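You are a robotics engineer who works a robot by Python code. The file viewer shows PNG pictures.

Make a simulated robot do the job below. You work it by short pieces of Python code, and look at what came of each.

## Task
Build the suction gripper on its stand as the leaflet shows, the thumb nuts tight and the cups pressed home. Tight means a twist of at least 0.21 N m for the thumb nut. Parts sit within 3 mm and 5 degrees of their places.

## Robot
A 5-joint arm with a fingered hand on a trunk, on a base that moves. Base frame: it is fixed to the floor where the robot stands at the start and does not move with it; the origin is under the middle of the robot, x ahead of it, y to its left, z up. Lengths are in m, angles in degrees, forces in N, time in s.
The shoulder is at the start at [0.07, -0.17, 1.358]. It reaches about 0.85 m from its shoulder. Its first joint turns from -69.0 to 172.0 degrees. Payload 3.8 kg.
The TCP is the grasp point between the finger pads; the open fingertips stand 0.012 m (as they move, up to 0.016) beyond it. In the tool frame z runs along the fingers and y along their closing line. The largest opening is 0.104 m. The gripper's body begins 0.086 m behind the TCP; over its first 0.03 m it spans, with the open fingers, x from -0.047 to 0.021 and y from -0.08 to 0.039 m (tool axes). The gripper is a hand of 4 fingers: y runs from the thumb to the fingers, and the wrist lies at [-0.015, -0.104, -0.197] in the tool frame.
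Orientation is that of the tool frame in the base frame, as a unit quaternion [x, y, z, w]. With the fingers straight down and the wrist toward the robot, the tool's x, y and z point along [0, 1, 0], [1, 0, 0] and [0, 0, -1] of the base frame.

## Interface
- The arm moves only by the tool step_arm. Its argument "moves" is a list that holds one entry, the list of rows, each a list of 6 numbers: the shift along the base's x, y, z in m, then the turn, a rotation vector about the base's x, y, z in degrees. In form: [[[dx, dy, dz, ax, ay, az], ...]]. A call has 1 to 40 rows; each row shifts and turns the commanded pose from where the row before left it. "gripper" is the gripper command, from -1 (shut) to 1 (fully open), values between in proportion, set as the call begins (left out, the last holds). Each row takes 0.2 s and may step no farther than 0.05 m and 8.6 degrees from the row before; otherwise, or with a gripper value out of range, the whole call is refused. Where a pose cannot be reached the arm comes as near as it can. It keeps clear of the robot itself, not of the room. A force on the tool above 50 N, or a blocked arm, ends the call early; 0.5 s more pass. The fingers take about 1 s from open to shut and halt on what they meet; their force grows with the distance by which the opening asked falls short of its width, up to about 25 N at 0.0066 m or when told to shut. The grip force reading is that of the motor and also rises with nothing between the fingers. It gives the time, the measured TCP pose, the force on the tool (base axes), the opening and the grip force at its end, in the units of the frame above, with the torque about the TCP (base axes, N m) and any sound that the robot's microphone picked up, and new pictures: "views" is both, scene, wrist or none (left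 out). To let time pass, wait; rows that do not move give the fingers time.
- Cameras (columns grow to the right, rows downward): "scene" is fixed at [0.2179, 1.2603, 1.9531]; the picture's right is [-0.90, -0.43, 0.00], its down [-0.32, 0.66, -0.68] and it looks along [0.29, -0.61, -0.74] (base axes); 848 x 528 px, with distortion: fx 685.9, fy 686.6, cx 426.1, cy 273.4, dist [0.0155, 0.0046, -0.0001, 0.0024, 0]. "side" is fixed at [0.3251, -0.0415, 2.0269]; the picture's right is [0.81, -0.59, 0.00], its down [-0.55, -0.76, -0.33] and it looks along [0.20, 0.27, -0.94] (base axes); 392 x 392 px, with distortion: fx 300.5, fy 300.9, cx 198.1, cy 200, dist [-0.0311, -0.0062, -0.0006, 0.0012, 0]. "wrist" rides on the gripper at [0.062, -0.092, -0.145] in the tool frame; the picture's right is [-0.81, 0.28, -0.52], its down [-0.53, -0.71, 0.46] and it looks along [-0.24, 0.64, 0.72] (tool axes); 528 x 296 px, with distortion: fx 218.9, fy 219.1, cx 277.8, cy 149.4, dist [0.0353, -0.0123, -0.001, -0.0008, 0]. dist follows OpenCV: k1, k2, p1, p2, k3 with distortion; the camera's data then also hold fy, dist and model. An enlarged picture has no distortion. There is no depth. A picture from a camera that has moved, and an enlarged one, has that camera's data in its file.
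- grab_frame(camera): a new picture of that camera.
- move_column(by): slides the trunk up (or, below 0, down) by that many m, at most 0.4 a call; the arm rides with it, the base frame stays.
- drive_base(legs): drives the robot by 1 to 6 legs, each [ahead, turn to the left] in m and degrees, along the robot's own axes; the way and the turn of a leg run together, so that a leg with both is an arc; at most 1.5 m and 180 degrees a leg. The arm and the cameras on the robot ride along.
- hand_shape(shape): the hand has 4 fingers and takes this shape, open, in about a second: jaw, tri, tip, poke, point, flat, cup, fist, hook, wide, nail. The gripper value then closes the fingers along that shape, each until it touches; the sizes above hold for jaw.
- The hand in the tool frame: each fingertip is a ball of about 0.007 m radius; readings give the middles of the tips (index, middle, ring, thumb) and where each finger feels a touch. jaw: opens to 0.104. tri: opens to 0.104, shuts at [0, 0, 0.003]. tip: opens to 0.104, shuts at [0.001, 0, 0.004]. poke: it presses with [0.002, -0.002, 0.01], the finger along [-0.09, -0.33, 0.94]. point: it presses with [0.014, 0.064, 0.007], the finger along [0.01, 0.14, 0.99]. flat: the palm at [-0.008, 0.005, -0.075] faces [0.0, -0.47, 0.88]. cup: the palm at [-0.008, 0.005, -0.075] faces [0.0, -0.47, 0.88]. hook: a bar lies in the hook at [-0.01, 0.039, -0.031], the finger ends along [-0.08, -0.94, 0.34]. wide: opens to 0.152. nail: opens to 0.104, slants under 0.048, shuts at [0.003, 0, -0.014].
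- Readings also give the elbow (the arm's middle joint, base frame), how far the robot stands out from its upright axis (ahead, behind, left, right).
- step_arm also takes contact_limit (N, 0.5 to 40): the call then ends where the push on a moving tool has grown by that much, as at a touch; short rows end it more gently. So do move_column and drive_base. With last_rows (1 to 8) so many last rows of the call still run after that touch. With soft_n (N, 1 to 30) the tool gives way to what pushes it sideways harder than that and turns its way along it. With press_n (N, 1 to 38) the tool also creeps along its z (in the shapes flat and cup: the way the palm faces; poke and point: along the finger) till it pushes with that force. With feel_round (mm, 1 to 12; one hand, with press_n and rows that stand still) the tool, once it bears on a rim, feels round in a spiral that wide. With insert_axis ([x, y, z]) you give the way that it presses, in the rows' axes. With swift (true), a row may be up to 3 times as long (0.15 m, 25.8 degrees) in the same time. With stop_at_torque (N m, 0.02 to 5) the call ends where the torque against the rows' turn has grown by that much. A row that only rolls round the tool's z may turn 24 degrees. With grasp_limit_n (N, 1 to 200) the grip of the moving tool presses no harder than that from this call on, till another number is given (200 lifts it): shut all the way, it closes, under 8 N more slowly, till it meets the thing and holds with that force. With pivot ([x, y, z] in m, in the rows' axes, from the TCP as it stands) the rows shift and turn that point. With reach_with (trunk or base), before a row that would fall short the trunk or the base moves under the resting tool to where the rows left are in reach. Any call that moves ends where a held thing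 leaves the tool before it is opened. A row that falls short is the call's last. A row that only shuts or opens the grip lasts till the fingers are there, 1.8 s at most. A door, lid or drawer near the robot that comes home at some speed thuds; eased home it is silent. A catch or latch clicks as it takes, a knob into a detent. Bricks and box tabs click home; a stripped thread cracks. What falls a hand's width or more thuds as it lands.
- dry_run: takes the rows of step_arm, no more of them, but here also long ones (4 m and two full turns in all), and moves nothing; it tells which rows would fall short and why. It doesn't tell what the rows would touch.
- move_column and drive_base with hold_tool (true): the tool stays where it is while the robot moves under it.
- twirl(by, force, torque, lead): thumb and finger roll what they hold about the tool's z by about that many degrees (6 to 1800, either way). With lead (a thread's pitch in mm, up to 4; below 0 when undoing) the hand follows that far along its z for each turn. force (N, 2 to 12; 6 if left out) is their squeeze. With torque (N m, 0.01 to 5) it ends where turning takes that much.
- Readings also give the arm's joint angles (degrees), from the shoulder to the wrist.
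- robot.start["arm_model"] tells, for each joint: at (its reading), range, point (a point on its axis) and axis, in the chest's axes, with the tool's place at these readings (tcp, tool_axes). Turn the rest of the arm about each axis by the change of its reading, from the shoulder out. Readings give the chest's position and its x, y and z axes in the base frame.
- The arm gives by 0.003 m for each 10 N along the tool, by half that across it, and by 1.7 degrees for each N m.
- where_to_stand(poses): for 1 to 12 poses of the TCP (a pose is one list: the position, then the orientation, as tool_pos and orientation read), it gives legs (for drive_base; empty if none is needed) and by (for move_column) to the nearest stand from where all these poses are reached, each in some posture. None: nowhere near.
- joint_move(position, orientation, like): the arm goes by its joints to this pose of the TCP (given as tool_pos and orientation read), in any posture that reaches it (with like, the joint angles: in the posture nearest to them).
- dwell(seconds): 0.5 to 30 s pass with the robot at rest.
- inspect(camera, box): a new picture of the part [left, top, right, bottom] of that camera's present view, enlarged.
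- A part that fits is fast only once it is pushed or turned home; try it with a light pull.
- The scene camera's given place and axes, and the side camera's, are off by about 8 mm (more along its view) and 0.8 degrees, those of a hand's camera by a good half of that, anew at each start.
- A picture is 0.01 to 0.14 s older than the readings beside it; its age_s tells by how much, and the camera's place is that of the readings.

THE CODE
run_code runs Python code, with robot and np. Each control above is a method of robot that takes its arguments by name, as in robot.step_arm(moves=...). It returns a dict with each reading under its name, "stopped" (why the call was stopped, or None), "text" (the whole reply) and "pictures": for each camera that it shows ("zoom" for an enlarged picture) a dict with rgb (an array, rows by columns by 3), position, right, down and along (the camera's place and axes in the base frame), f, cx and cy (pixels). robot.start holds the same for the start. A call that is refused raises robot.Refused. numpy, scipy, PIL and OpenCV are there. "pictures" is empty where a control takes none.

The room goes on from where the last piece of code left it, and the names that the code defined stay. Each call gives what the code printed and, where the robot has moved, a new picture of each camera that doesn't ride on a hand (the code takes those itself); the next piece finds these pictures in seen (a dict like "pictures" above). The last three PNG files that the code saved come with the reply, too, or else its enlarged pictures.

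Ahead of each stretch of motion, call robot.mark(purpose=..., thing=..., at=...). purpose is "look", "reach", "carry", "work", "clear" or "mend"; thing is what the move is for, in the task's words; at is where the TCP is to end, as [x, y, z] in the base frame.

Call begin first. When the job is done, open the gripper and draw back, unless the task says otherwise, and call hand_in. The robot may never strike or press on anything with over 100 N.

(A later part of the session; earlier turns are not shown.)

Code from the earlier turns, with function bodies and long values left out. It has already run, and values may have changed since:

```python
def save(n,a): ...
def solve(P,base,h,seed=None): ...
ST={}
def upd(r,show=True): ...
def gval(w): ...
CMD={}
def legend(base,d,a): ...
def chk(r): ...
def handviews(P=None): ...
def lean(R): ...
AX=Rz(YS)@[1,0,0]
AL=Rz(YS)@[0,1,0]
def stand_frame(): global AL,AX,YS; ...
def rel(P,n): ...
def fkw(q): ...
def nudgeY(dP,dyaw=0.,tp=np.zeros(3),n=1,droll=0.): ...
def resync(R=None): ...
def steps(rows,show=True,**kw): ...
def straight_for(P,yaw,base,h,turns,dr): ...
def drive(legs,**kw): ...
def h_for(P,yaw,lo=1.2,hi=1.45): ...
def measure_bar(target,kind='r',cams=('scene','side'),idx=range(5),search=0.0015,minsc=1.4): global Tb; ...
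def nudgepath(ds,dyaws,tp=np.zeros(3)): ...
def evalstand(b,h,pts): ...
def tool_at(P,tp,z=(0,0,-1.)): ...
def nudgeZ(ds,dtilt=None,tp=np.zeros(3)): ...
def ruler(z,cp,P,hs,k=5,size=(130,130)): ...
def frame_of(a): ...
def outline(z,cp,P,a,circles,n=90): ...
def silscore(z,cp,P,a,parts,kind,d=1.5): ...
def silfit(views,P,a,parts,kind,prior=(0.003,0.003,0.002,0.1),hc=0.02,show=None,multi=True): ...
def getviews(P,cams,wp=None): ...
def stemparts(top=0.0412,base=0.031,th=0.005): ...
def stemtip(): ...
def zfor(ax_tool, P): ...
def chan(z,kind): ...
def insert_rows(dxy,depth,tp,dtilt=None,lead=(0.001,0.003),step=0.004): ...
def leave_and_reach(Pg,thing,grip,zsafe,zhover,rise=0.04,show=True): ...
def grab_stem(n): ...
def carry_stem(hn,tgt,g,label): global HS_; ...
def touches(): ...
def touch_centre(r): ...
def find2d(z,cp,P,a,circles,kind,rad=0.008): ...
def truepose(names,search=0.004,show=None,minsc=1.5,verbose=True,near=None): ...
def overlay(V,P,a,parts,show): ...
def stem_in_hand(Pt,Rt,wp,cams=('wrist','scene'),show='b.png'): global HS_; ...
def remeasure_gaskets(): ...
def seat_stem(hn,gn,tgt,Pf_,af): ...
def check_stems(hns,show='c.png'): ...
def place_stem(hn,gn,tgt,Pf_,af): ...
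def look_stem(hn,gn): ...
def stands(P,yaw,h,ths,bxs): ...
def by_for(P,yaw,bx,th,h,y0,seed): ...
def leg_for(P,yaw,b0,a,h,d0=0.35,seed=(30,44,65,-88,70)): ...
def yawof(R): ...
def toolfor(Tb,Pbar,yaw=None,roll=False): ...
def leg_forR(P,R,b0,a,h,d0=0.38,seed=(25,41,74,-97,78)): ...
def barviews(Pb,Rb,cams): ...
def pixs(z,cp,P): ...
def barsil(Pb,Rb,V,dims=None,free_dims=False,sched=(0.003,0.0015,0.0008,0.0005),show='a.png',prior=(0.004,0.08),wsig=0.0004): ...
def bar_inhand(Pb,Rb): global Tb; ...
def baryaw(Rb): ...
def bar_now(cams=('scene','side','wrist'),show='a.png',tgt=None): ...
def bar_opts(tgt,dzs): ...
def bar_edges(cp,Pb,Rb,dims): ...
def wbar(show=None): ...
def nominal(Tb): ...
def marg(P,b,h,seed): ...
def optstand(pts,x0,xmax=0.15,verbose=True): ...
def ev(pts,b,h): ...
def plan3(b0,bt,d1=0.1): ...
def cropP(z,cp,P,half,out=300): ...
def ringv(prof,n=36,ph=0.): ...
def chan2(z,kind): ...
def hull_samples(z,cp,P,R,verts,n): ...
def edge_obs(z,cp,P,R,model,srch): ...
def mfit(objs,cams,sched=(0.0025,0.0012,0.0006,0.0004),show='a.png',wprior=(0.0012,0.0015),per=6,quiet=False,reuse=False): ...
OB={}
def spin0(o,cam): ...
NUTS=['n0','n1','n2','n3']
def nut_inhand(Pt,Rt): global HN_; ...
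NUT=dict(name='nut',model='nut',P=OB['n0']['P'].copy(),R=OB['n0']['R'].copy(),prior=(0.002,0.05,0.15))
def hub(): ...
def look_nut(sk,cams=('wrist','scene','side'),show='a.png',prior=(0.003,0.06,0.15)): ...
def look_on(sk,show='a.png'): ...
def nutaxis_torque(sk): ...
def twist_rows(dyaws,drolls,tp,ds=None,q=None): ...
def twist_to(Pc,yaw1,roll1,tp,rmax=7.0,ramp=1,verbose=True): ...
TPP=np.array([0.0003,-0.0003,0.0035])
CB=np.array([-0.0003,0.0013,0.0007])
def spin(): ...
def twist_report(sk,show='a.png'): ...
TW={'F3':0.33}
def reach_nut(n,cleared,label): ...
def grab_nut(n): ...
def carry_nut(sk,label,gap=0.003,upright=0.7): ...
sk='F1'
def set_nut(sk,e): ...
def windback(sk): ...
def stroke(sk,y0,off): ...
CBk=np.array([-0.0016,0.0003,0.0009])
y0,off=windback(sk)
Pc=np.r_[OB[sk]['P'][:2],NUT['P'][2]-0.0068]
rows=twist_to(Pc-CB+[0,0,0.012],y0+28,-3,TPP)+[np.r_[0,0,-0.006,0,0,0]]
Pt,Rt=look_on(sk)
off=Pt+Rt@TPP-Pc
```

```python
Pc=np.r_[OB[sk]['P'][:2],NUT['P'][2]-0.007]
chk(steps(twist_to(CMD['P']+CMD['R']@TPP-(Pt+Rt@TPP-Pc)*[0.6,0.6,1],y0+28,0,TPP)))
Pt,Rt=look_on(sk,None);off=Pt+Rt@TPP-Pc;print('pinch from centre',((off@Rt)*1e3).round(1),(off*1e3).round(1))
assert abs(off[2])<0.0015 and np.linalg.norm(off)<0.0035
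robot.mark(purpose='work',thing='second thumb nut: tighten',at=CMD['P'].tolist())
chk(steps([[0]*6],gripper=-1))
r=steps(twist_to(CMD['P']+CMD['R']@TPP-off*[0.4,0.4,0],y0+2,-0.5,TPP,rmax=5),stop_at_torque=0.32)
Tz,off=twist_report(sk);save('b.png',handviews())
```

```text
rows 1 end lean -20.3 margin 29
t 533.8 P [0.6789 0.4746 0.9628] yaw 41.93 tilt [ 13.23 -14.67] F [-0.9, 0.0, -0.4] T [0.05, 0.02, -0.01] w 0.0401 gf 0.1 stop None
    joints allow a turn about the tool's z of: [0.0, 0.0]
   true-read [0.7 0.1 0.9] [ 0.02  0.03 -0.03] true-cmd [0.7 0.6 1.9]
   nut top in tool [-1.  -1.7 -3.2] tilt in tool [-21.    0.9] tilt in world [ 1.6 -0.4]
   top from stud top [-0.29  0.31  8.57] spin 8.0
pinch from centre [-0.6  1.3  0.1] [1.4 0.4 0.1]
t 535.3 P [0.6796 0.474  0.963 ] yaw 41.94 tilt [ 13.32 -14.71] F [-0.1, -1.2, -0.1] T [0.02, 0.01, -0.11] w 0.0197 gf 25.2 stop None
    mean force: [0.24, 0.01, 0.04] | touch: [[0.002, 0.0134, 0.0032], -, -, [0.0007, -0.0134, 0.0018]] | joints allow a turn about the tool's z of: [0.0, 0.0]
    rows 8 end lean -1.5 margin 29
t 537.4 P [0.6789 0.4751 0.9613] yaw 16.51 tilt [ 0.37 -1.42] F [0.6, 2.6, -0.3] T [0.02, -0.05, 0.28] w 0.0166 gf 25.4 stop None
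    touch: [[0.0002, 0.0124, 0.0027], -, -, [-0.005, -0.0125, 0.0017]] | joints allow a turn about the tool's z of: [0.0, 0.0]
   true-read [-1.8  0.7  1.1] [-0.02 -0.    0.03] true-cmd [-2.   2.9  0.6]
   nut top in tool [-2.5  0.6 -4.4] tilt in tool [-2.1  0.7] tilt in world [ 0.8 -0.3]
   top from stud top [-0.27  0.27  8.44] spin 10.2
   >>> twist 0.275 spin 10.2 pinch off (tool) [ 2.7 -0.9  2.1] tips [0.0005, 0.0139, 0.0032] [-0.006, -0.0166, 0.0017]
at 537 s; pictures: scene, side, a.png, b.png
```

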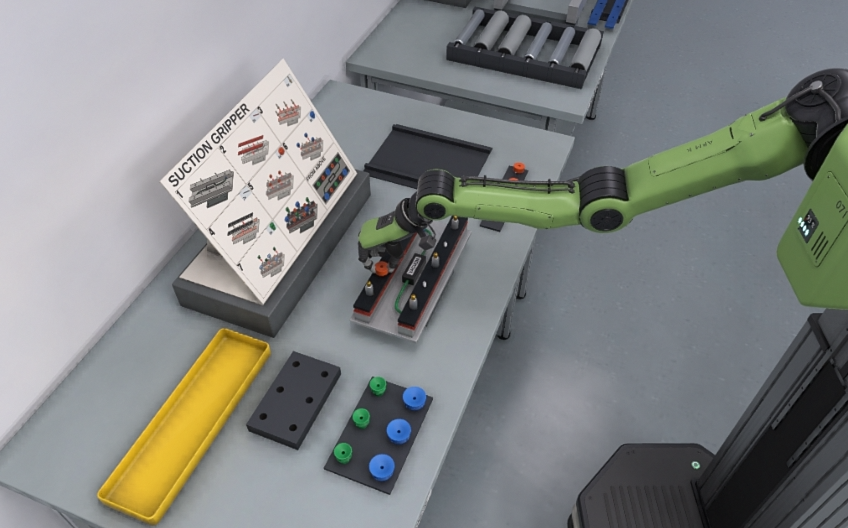

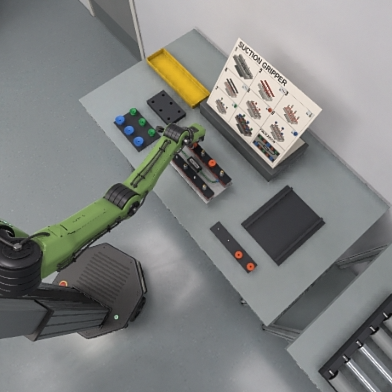

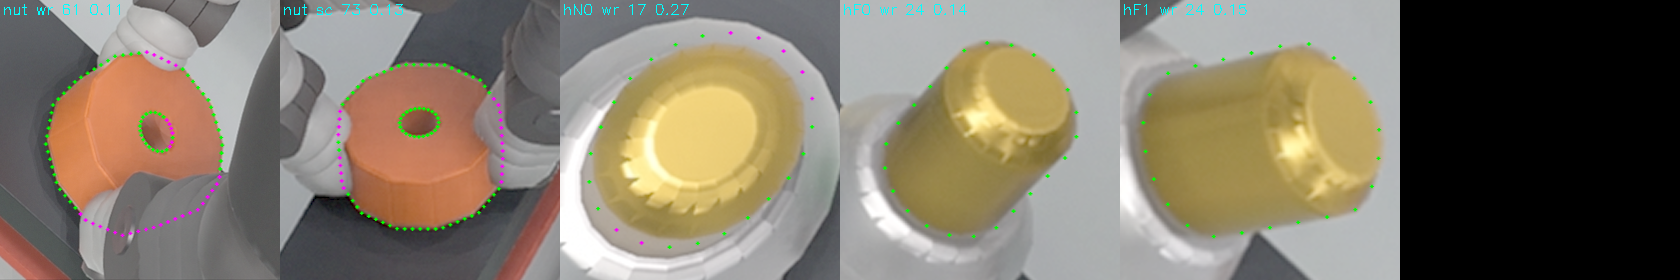

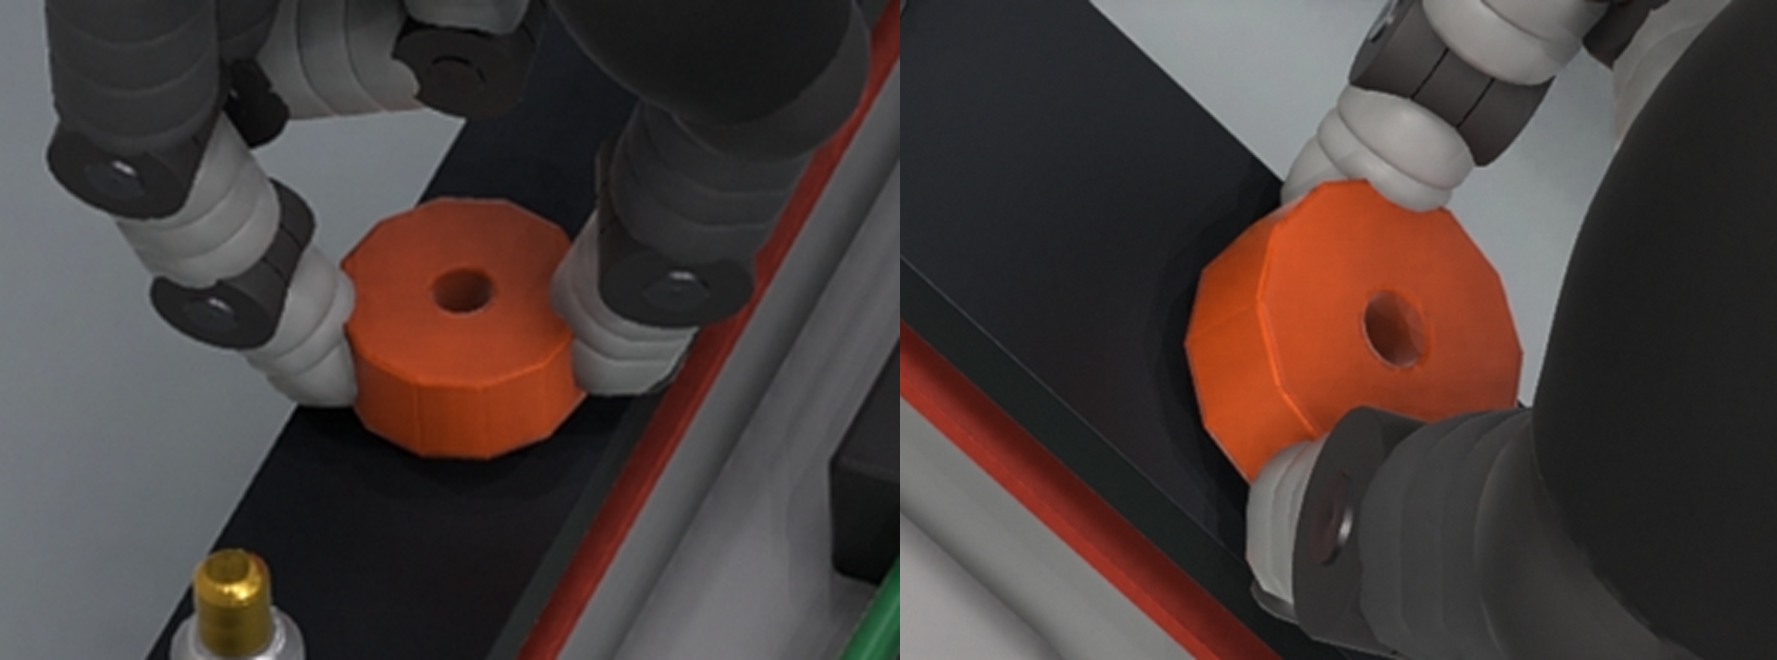

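```python
r=steps(twist_to(CMD['P']+CMD['R']@TPP-off*[0.4,0.4,0],y0-6,-0.5,TPP,rmax=5),stop_at_torque=0.12)
Tz,off=twist_report(sk)
```

```text
rows 3 end lean 3.9 margin 30
t 539.2 P [0.6791 0.4724 0.9614] yaw 8.45 tilt [-0.92  3.67] F [0.7, 0.6, -0.3] T [0.0, -0.06, 0.33] w 0.0175 gf 25.2 stop None
    touch: [[0.0005, 0.0132, 0.0032], -, -, [-0.0001, -0.0128, 0.0017]] | joints allow a turn about the tool's z of: [0.0, 0.0]
   true-read [-0.4  0.7 -0.3] [-0.    0.01 -0.06] true-cmd [-1.   1.4 -0.7]
   nut top in tool [ 1.  -0.3 -5.7] tilt in tool [4.2 1.3] tilt in world [1.6 0.7]
   top from stud top [-0.24  0.25  8.42] spin 25.2
   >>> twist 0.330 spin 25.2 pinch off (tool) [-0.3  0.   3.4] tips [0.0007, 0.0149, 0.0032] [-0.0008, -0.016, 0.002]
at 539 s; pictures: scene, side, a.png
```

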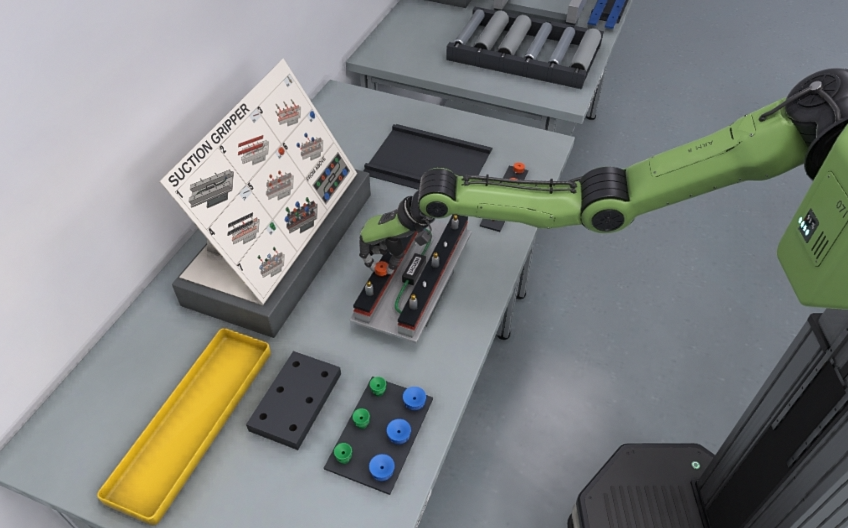

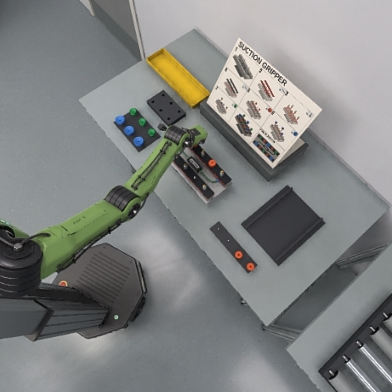

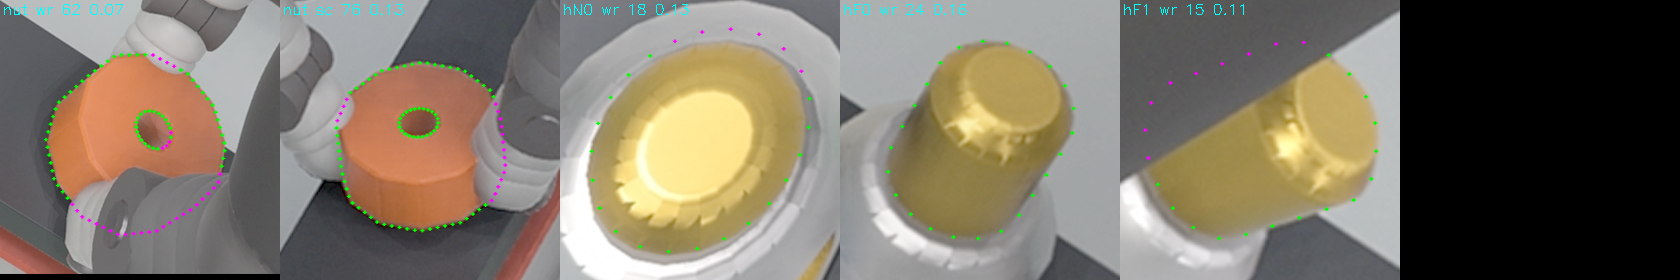

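```python
OB['nutF1']=dict(name='nutF1',model='nut',P=NUT['P'].copy(),R=NUT['R'].copy());TW['F1']=0.33
reach_nut('n2','second thumb nut','third thumb nut')
grab_nut('n2')
HN_=(HN_[0]+[0.0012,0,-0.0008],HN_[1])
sk='N3';carry_nut(sk,'third thumb nut onto the near bar right stud')
e=look_nut(sk,cams=('wrist','scene'))
```

```text
t 541.4 P [0.6803 0.472  0.963 ] yaw 8.13 tilt [-0.92  3.83] F [-0.1, 0.0, -0.5] T [0.03, 0.0, 0.0] w 0.0434 gf 0.0 stop None
    mean force: [0.14, 0.13, -0.65] | joints allow a turn about the tool's z of: [0.0, 0.0]
t 545.5 P [0.5651 0.017  0.8706] yaw -76.56 tilt [-0.11 -0.01] F [-1.6, -0.1, 0.4] T [0.03, 0.01, -0.01] w 0.0434 gf 0.1 stop None
    joints allow a turn about the tool's z of: [0.0, 0.0]
    aim [0.5658 0.0166 0.8714] yaw -76.74 err [-0.7  0.4 -0.8] rows 18 margin 14
   true-read [0.4 2.3 0.3] [0.01 0.01 0.04] true-cmd [-0.3  2.7 -0.4]
nut in tool [-0.3  0.9 -3.3]
t 547.0 P [0.566  0.0178 0.8719] yaw -76.56 tilt [-0.11 -0.01] F [0.9, 0.9, -0.4] T [0.01, -0.02, 0.0] w 0.028 gf 6.4 stop None
    mean force: [0.02, 0.0, 0.36] | touch: [[-0.001, 0.0118, 0.0034], -, -, [0.0023, -0.015, 0.0016]] | joints allow a turn about the tool's z of: [0.0, 0.0]
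Traceback (most recent call last):
  File "code171", line 3, in <module>
    grab_nut('n2')
    ~~~~~~~~^^^^^^
  File "code163", line 13, in grab_nut
    assert 0.017<ST['gripper_width']<0.028 and len(touches())==2
           ^^^^^^^^^^^^^^^^^^^^^^^^^^^^^^^^^^^^^^^^^^^^^^^^^^^^^
AssertionError
at 547 s; pictures: scene, side, a.png
```

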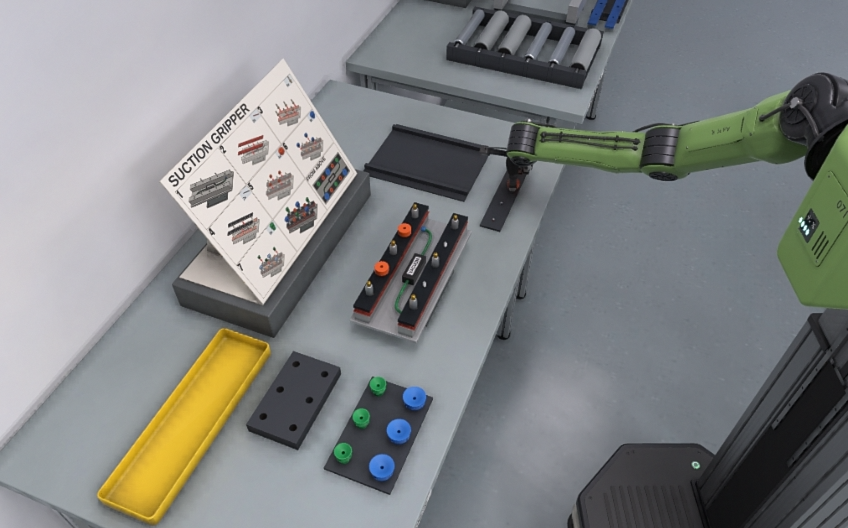

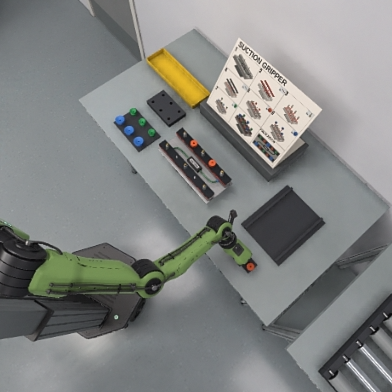

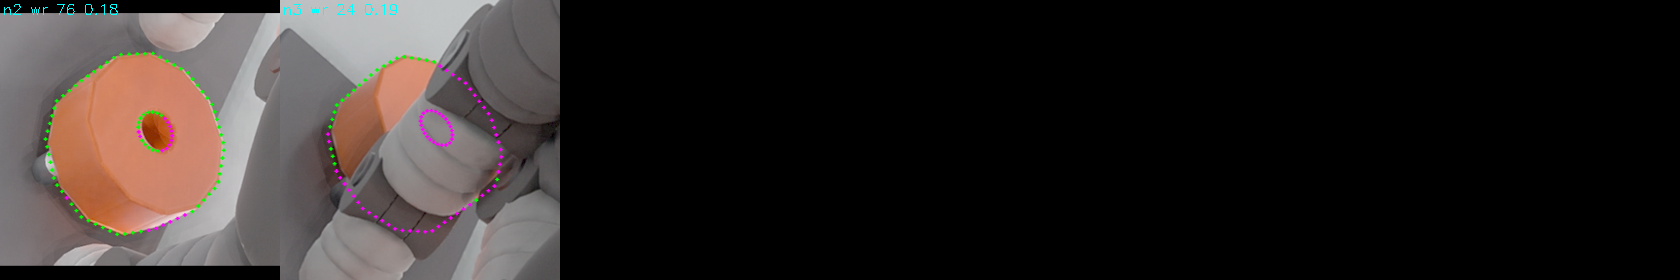

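```python
print(ST['fingertips'])
n='n2';NUTS.remove(n);NUT.update(P=OB[n]['P'].copy(),R=OB[n]['R'].copy(),prior=(0.002,0.08,0.2))
Pt,Rt=mfit([NUT]+[OB[k] for k in NUTS],('wrist','scene'),show='a.png');nut_inhand(Pt,Rt);save('b.png',handviews())
```

```text
[[0.0007, 0.0167, 0.0035], [-0.0094, -0.0042, -0.0489], [-0.0255, -0.0073, -0.0558], [-0.0001, -0.0209, 0.002]]
   true-read [ 0.5  1.5 -0.3] [0.03 0.01 0.01] true-cmd [0.7 2.7 0.2]
   nut top in tool [-1.7  0.7 -2.9] tilt in tool [-4.3  1. ] tilt in world [-3.8 -1.9]
at 547 s; pictures: a.png, b.png
```

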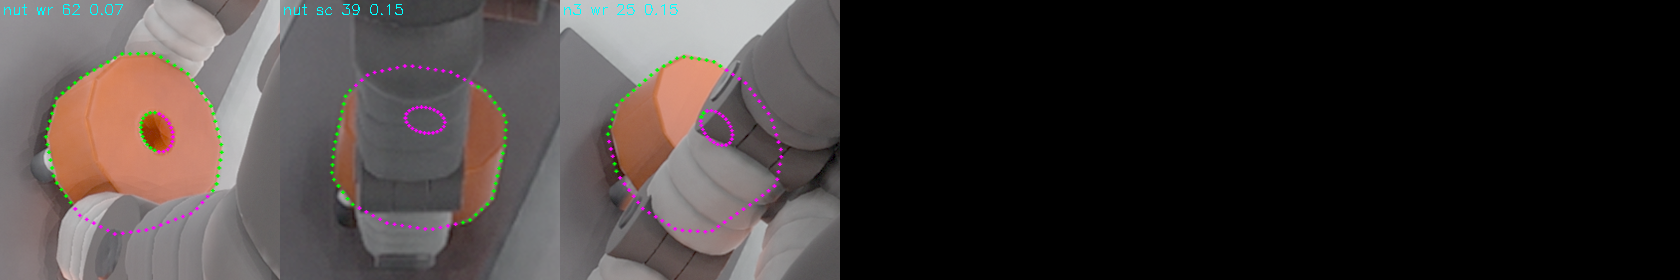

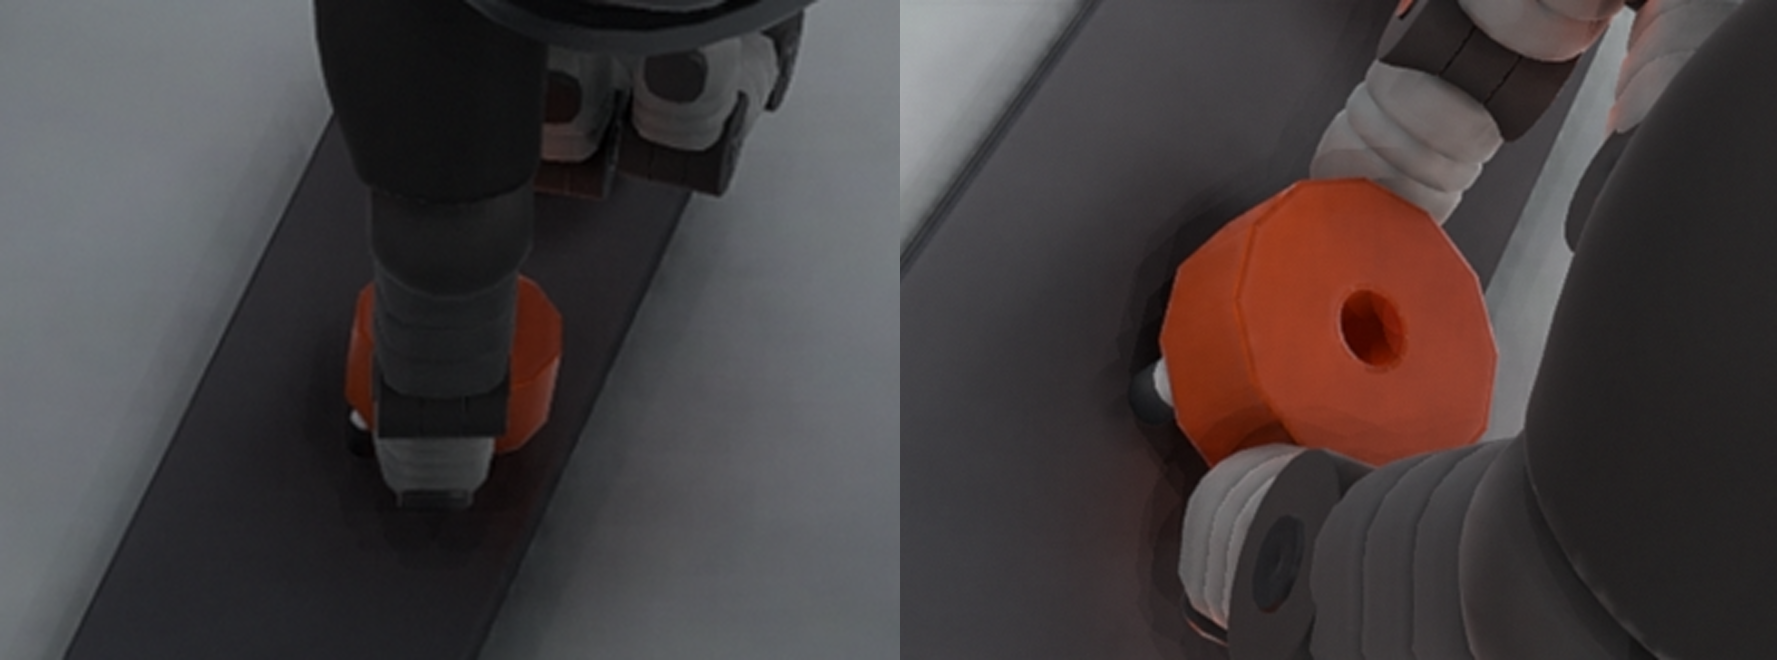

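```python
HN_=(HN_[0]+[0.0012,-0.0005,-0.0003],HN_[1])
sk='N3';carry_nut(sk,'third thumb nut onto the near bar right stud')
e=look_nut(sk,cams=('wrist','scene'))
```

```text
t 550.6 P [0.5956 0.3502 0.9747] yaw 1.15 tilt [ 0.59 -2.83] F [-0.1, 0.8, 0.8] T [-0.01, -0.02, -0.01] w 0.0276 gf 6.9 stop None
    touch: [[0.0002, 0.0119, 0.0036], -, -, [0.0018, -0.0149, 0.0016]] | joints allow a turn about the tool's z of: [0.0, 0.0]
    aim [0.5967 0.3511 0.9755] yaw 1.14 err [-1.1 -0.9 -0.8] rows 16 margin 20
   true-read [-0.8  0.8  1. ] [ 0.03  0.02 -0.05] true-cmd [-1.9 -0.1  0.2]
   nut top in tool [ 0.3 -0.9 -3.7] tilt in tool [-3.4  2.3] tilt in world [ 1.8 -0.6]
   hub from stud top (AX,AL,z) [-3.23 -0.49  2.95] top [-2.69 -0.71 20.94]
at 551 s; pictures: scene, side, a.png
```

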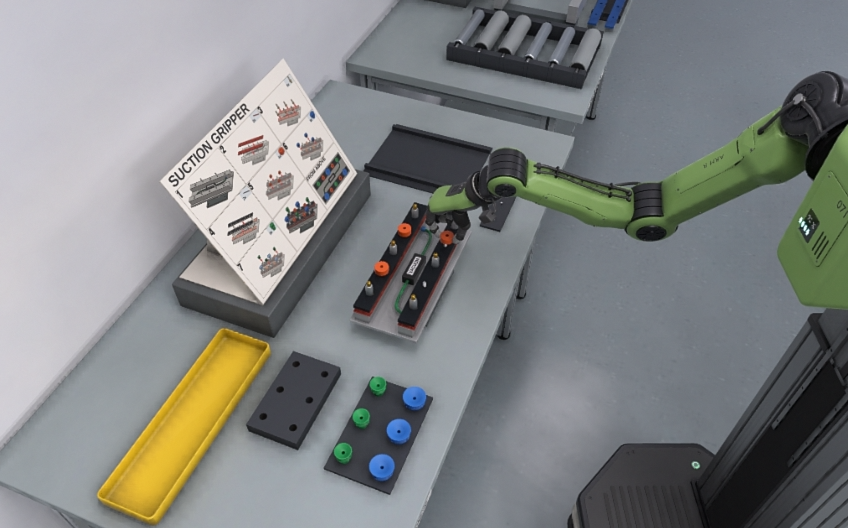

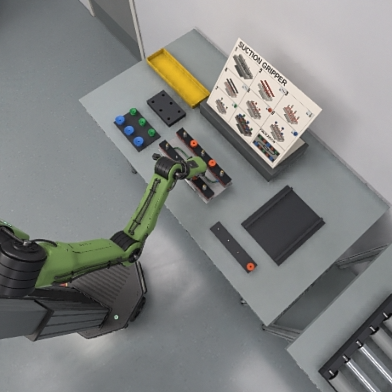

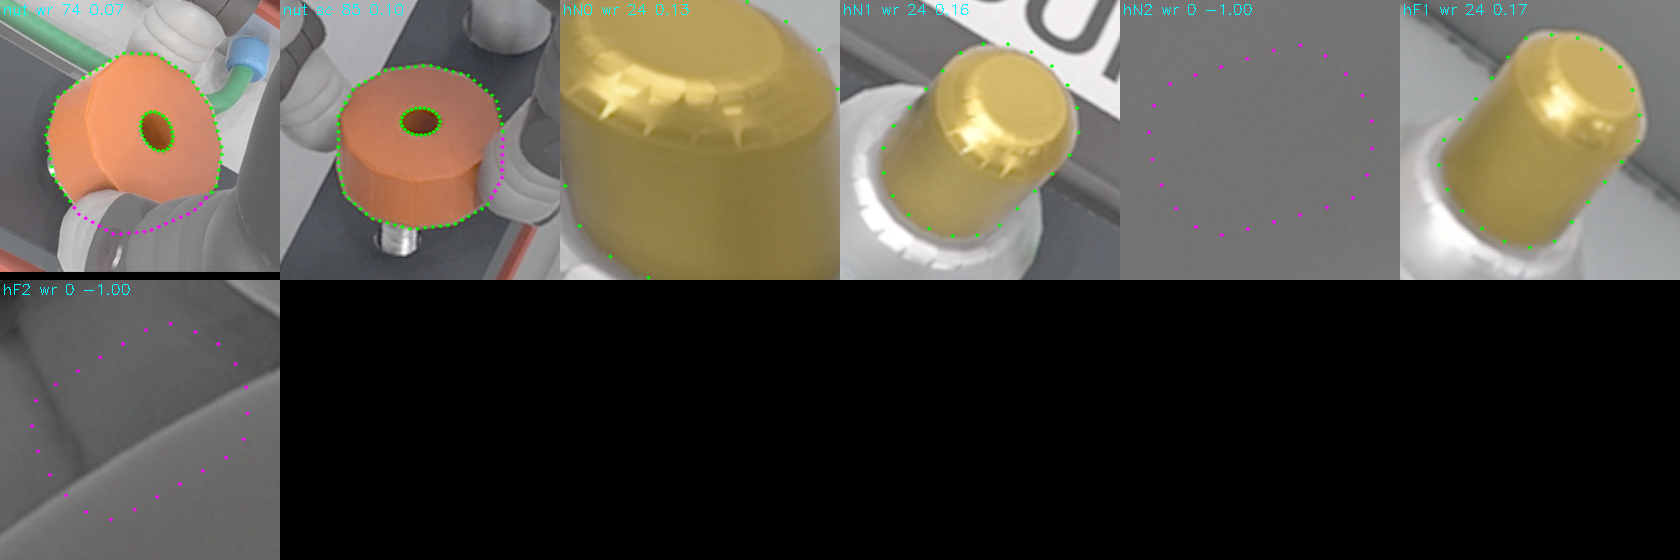

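```python
e=set_nut(sk,e)
assert e[2]<-0.004 and np.linalg.norm(e[:2])<0.0018
robot.mark(purpose='work',thing='third thumb nut: screw it down tight',at=(ST['P']-[0,0,0.004]).tolist())
r=upd(robot.twirl(by=1500,force=10,lead=1.2));resync();print(ST['fingertips'])
Pt,Rt=look_on(sk)
```

```text
t 551.3 P [0.5997 0.3524 0.9761] yaw 1.98 tilt [ 1.35 -3.22] F [-1.4, 0.6, 1.0] T [0.02, 0.01, 0.01] w 0.0276 gf 6.8 stop None
    touch: [[-0.0002, 0.0119, 0.0025], -, -, [0.0022, -0.0151, 0.0024]] | joints allow a turn about the tool's z of: [0.0, 0.0]
   true-read [-0.3  0.8  0.9] [ 0.04  0.   -0.04] true-cmd [-0.   1.1  1.9]
   nut top in tool [-0.7 -2.4 -2.3] tilt in tool [-3.4  2.5] tilt in world [ 1.3 -0.2]
   hub from stud top (AX,AL,z) [0.07 0.23 2.83] top [ 0.46  0.15 20.83]
t 552.7 P [0.6    0.3511 0.9726] yaw 2.22 tilt [ 1.28 -3.3 ] F [-0.1, 0.2, 0.4] T [0.0, 0.0, 0.01] w 0.0276 gf 7.2 stop stopped in row 5: the force on the tool changed by as much as was asked; the commanded pose now lies on the row's line, as far along as the tool got
    touch: [[-0.0008, 0.0115, 0.0038], -, -, [0.0013, -0.0153, 0.0022]] | joints allow a turn about the tool's z of: [0.0, 0.0] | stopped in row 5: the force on the tool changed by as much as was asked; the commanded pose now lies on the row's line, as far along as the tool got
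   true-read [-0.6  0.9  0.5] [ 0.07  0.01 -0.1 ] true-cmd [0.3 0.1 0.9]
   nut top in tool [ 0.2 -2.3 -3.2] tilt in tool [-3.7  3.7] tilt in world [ 2.6 -0.3]
   hub from stud top (AX,AL,z) [-0.18 -0.02 -0.27] top [ 0.62 -0.17 17.71]
Traceback (most recent call last):
  File "code174", line 2, in <module>
    assert e[2]<-0.004 and np.linalg.norm(e[:2])<0.0018
           ^^^^^^^^^^^^^^^^^^^^^^^^^^^^^^^^^^^^^^^^^^^^
AssertionError
at 553 s; pictures: scene, side, a.png
```

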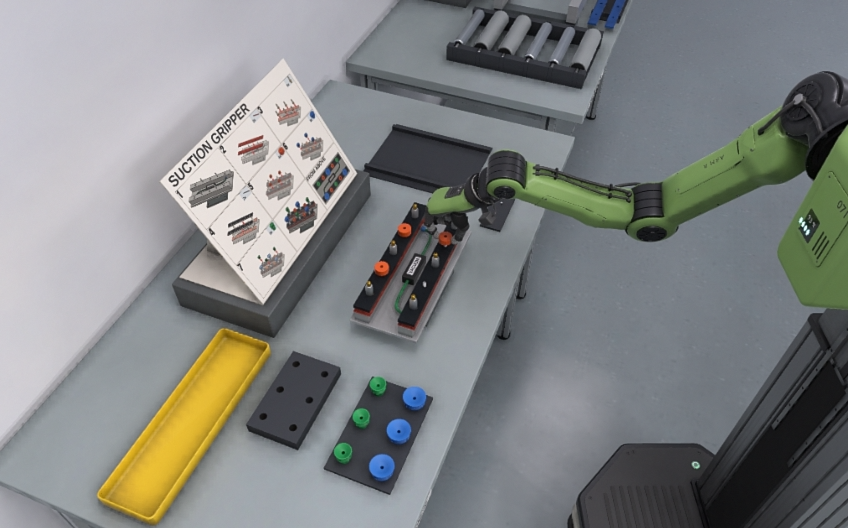

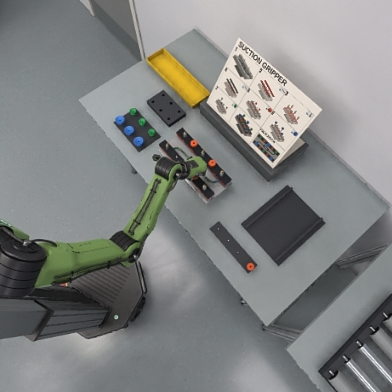

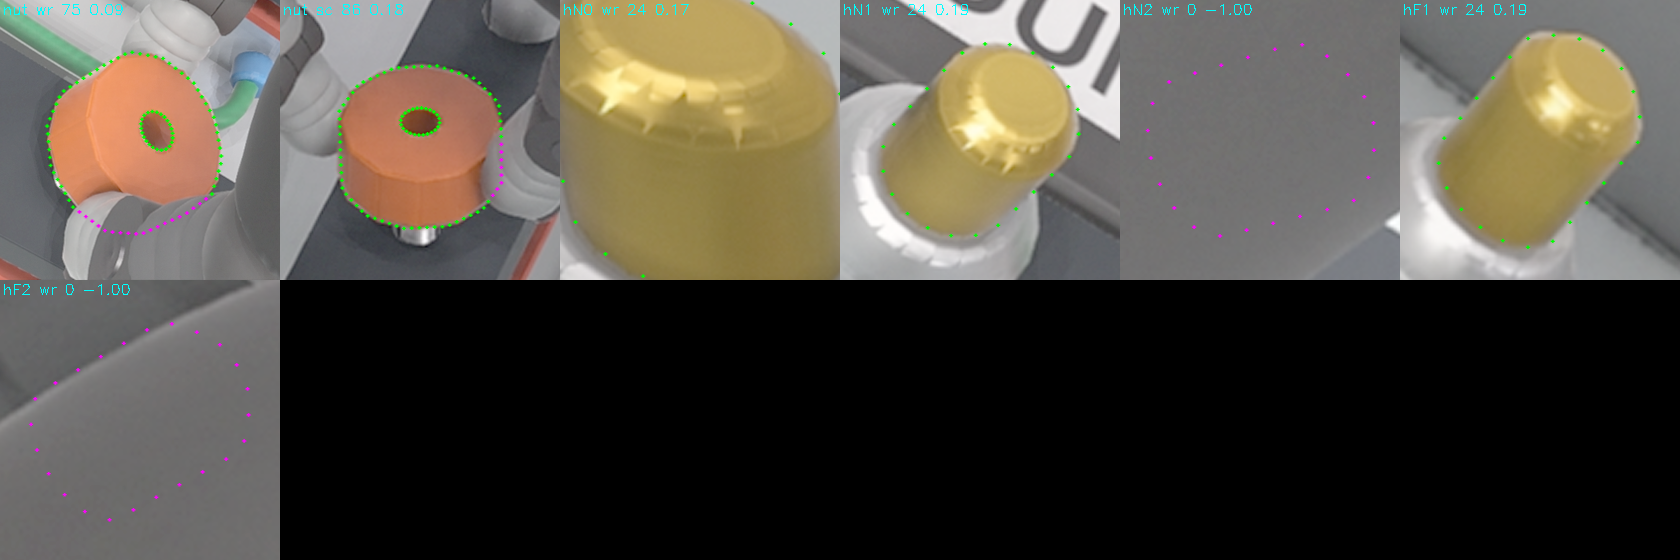

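```python
d=-0.0008*AX+0.0005*AL
r=steps(nudgeZ([d*0.6+[0,0,-0.0003],d+[0,0,-0.001],d+[0,0,-0.002],d+[0,0,-0.0035],d+[0,0,-0.005],d+[0,0,-0.0062]],None,hub()),contact_limit=4)
e=look_nut(sk,cams=('wrist','scene'))
```

```text
t 554.1 P [0.5989 0.3518 0.9679] yaw 2.55 tilt [ 1.37 -3.21] F [-1.5, -0.4, 2.5] T [-0.04, -0.02, -0.03] w 0.0229 gf 7.1 stop None
    touch: [[0.0006, 0.0123, 0.0039], -, -, [0.0012, -0.0145, 0.0029]] | joints allow a turn about the tool's z of: [0.0, 0.0]
   true-read [-0.3  1.8  0.2] [ 0.03  0.01 -0.03] true-cmd [0.3 1.2 2.1]
   nut top in tool [-0.6 -2.3 -3.1] tilt in tool [-2.8  3.7] tilt in world [2.4 0.5]
   hub from stud top (AX,AL,z) [-0.99  0.5  -5.29] top [-0.22  0.61 12.69]
at 554 s; pictures: scene, side, a.png
```

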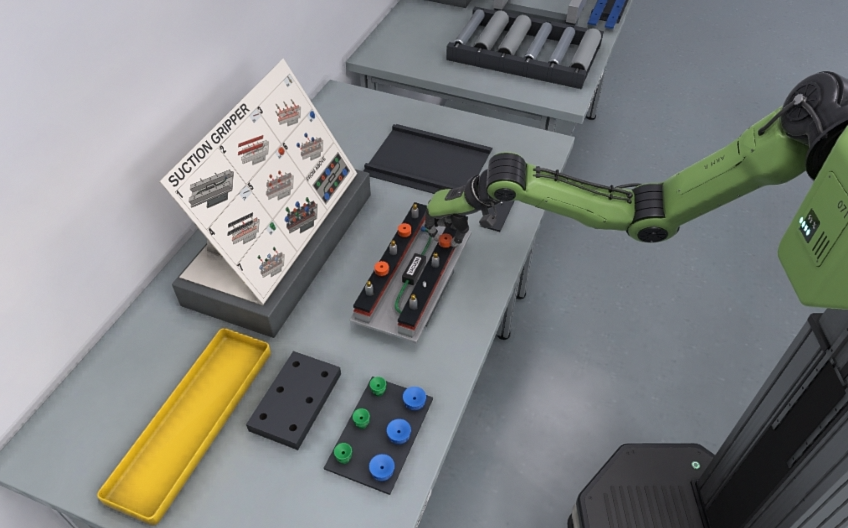

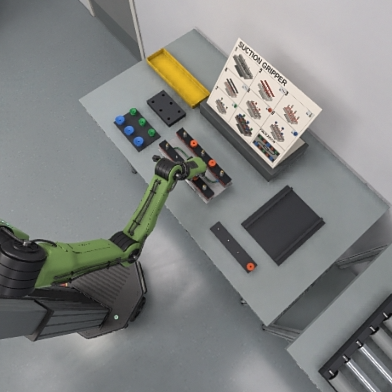

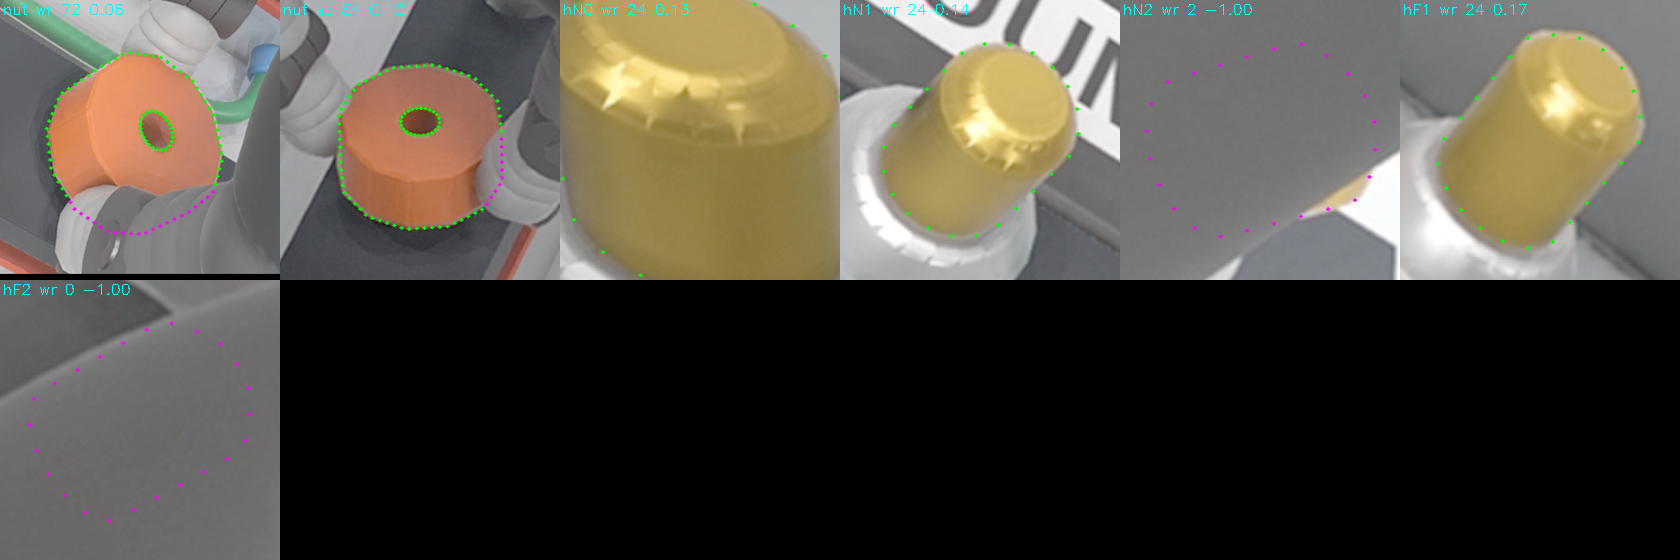

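```python
robot.mark(purpose='work',thing='third thumb nut: screw it down tight',at=(ST['P']-[0,0,0.004]).tolist())
r=upd(robot.twirl(by=1500,force=10,lead=1.2));resync();print(ST['fingertips'])
Pt,Rt=look_on(sk)
```

```text
t 613.6 P [0.5979 0.3523 0.9626] yaw 2.55 tilt [ 1.36 -3.05] F [-1.3, 0.4, 1.2] T [0.03, -0.02, -0.05] w 0.0213 gf 8.9 stop the wrist has no room to roll
    mean force: [-1.31, 0.18, 0.08] | touch: [[0.0006, 0.0132, 0.0036], -, -, [-0.0011, -0.0151, 0.0034]] | fingers rolled: 1134.0 | strokes: 27 | stopped: the wrist has no room to roll
[[0.0003, 0.0174, 0.0038], [-0.009, -0.0015, -0.0579], [-0.0253, -0.0052, -0.0655], [0.0006, -0.0201, 0.003]]
   true-read [-0.8  1.1  1. ] [ 0.04  0.01 -0.03] true-cmd [-1.4  1.6  1. ]
   nut top in tool [-0.7 -0.8 -3.4] tilt in tool [-3.2  2. ] tilt in world [ 0.8 -0.1]
   top from stud top [-0.22  0.44  8.56] spin 20.2
at 614 s; pictures: scene, side, a.png
```

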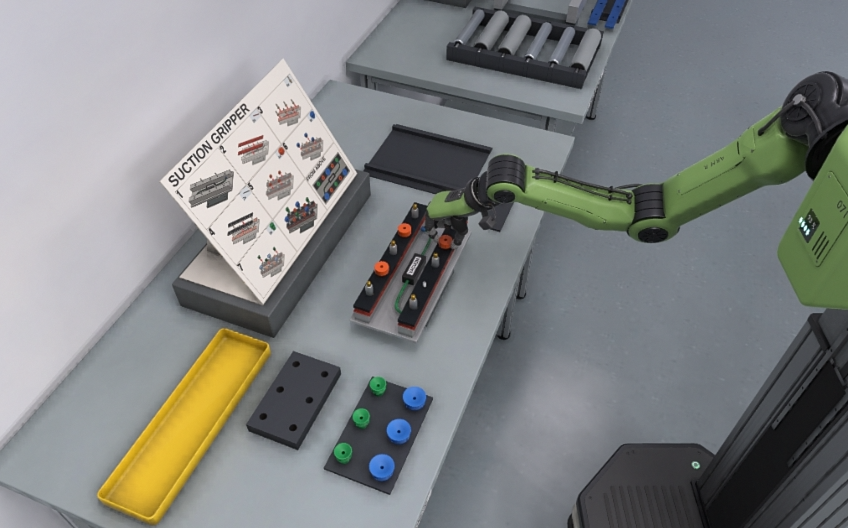

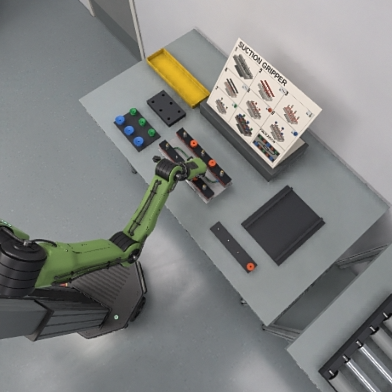

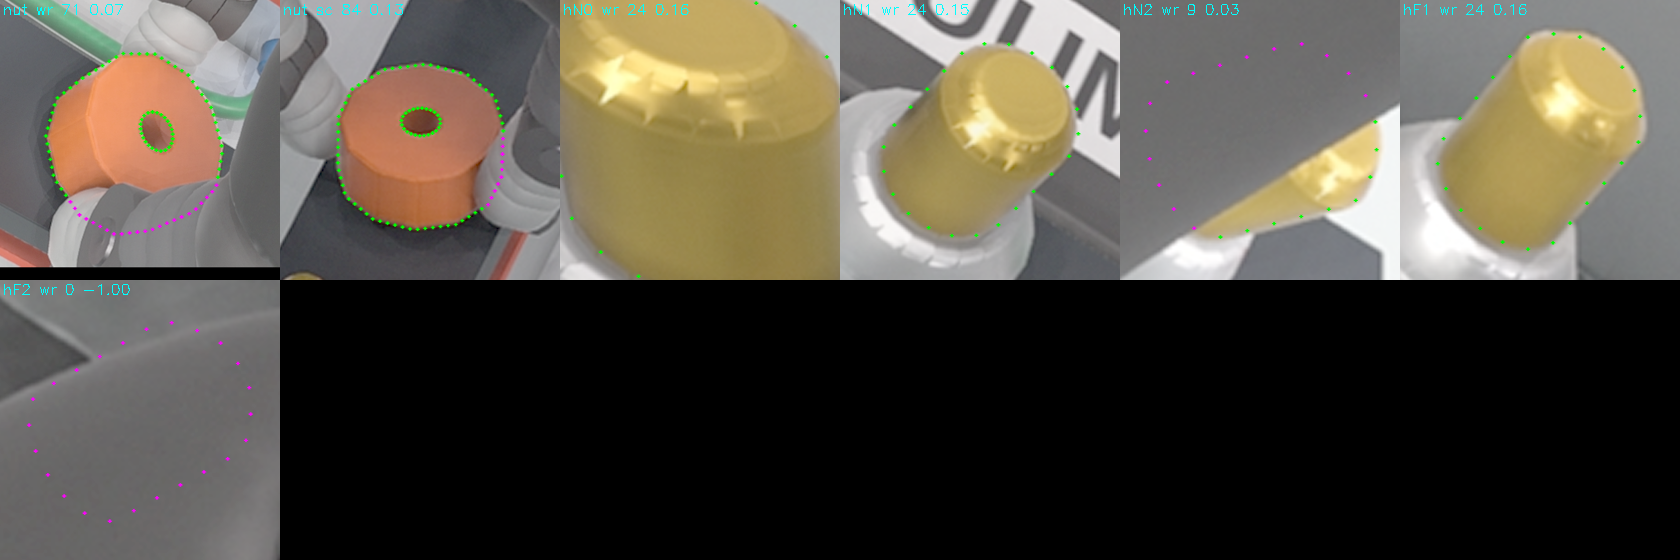

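```python
def windback(sk):
    Pc=np.r_[OB[sk]['P'][:2],NUT['P'][2]-0.007];y0=solve(Pc,ST['base'],ST['h'],ST['q'])[1]
    chk(steps([[0]*6]*(1 if ST['finger_force']>2 else 0)+twist_to(Pc-[-0.0006,0.0012,0.0016],y0+28,0,TPP),gripper=gval(0.038),grasp_limit_n=200))
    for i in range(2):
        Pt,Rt=look_on(sk,None);off=Pt+Rt@TPP-Pc;print('pinch from centre',(off*1e3).round(1),'y0 %.1f'%y0)
        if i==1 or(-0.002<off[2]<0.001 and np.linalg.norm(off[:2])<0.0028):break
        chk(steps(twist_to(CMD['P']+CMD['R']@TPP-off*0.75,y0+28,0,TPP)))
    return y0,off
def stroke(sk,y0,off):
    assert np.linalg.norm(off[:2])<0.0035 and -0.0025<off[2]<0.0014
    chk(steps([[0]*6],gripper=-1));y=y0
    while True:
        r=steps(twist_to(CMD['P']+CMD['R']@TPP-off*[0.4,0.4,0],y,-0.5,TPP,rmax=5.5),stop_at_torque=0.32 if y==y0 else 0.2)
        Tz,off=twist_report(sk)
        if r['stopped'] or Tz>=0.29 or y<=y0-31 or abs(off[2]+0.0012)>0.0028:return Tz
        y=max(y0-31,y-np.clip((0.315-Tz)/0.005,7,17))
y0,off=windback(sk)
Tz=stroke(sk,y0,off)
```

```text
rows 5 end lean -18.3 margin 39
t 616.1 P [0.5975 0.3532 0.9608] yaw 25.32 tilt [  7.7  -16.39] F [0.3, -0.8, 0.1] T [-0.02, -0.05, 0.0] w 0.0375 gf 0.0 stop None
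    joints allow a turn about the tool's z of: [0.0, 0.0]
   true-read [-0.2 -0.2  0.7] [ 0.03 -0.01 -0.05] true-cmd [ 0.3  0.9 -0.3]
   nut top in tool [-1.6 -1.  -5.1] tilt in tool [-18.8   1.2] tilt in world [ 1.4 -0.1]
   top from stud top [-0.11  0.33  8.44] spin 21.8
pinch from centre [ 0.9 -0.3 -1.9] y0 -2.8
t 617.6 P [0.5977 0.3506 0.9607] yaw 25.32 tilt [  7.7  -16.39] F [-0.3, -0.3, 0.3] T [0.0, -0.03, 0.08] w 0.0187 gf 24.9 stop None
    mean force: [-0.1, -0.09, 0.06] | touch: [[0.0002, 0.0129, 0.0037], -, -, [-0.0009, -0.0137, 0.002]] | joints allow a turn about the tool's z of: [0.0, 0.0]
    rows 7 end lean -0.6 margin 37
t 619.6 P [0.5981 0.354  0.9618] yaw -2.43 tilt [-0.74 -0.55] F [2.4, 2.3, 0.0] T [0.02, -0.05, 0.23] w 0.0147 gf 25.2 stop None
    touch: [[-0.0001, 0.0133, 0.0029], -, -, [-0.0052, -0.0127, 0.0021]] | joints allow a turn about the tool's z of: [0.0, 0.0]
   true-read [-0.4  1.5 -0.4] [ 0.    0.02 -0.  ] true-cmd [ 0.6  4.4 -0.5]
   nut top in tool [-2.8 -1.4 -5.4] tilt in tool [-0.4  0.5] tilt in world [1.3 0.1]
   top from stud top [-0.21  0.38  8.36] spin 12.3
   >>> twist 0.225 spin 12.3 pinch off (tool) [3.1 1.  3.1] tips [0.0007, 0.0125, 0.0034] [-0.006, -0.0154, 0.0018]
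    rows 5 end lean 11.9 margin 37
t 621.8 P [0.5971 0.3497 0.9614] yaw -18.94 tilt [ 3.36 10.8 ] F [1.4, 1.2, 1.4] T [-0.07, -0.06, 0.35] w 0.0147 gf 24.9 stop None
    touch: [[0.0005, 0.013, 0.0031], -, -, [0.002, -0.0134, 0.0028]] | joints allow a turn about the tool's z of: [0.0, 0.0]
   true-read [-0.8  1.7 -1.2] [ 0.06 -0.01 -0.06] true-cmd [ 0.   2.3 -1.6]
   nut top in tool [ 2.6 -0.4 -6.2] tilt in tool [12.   0.6] tilt in world [1.1 0.3]
   top from stud top [-0.03  0.34  8.29] spin 10.5
   >>> twist 0.351 spin 10.5 pinch off (tool) [-1.2  0.   4. ] tips [0.0, 0.0139, 0.0026] [0.0019, -0.0148, 0.0023]
at 622 s; pictures: scene, side, a.png
```

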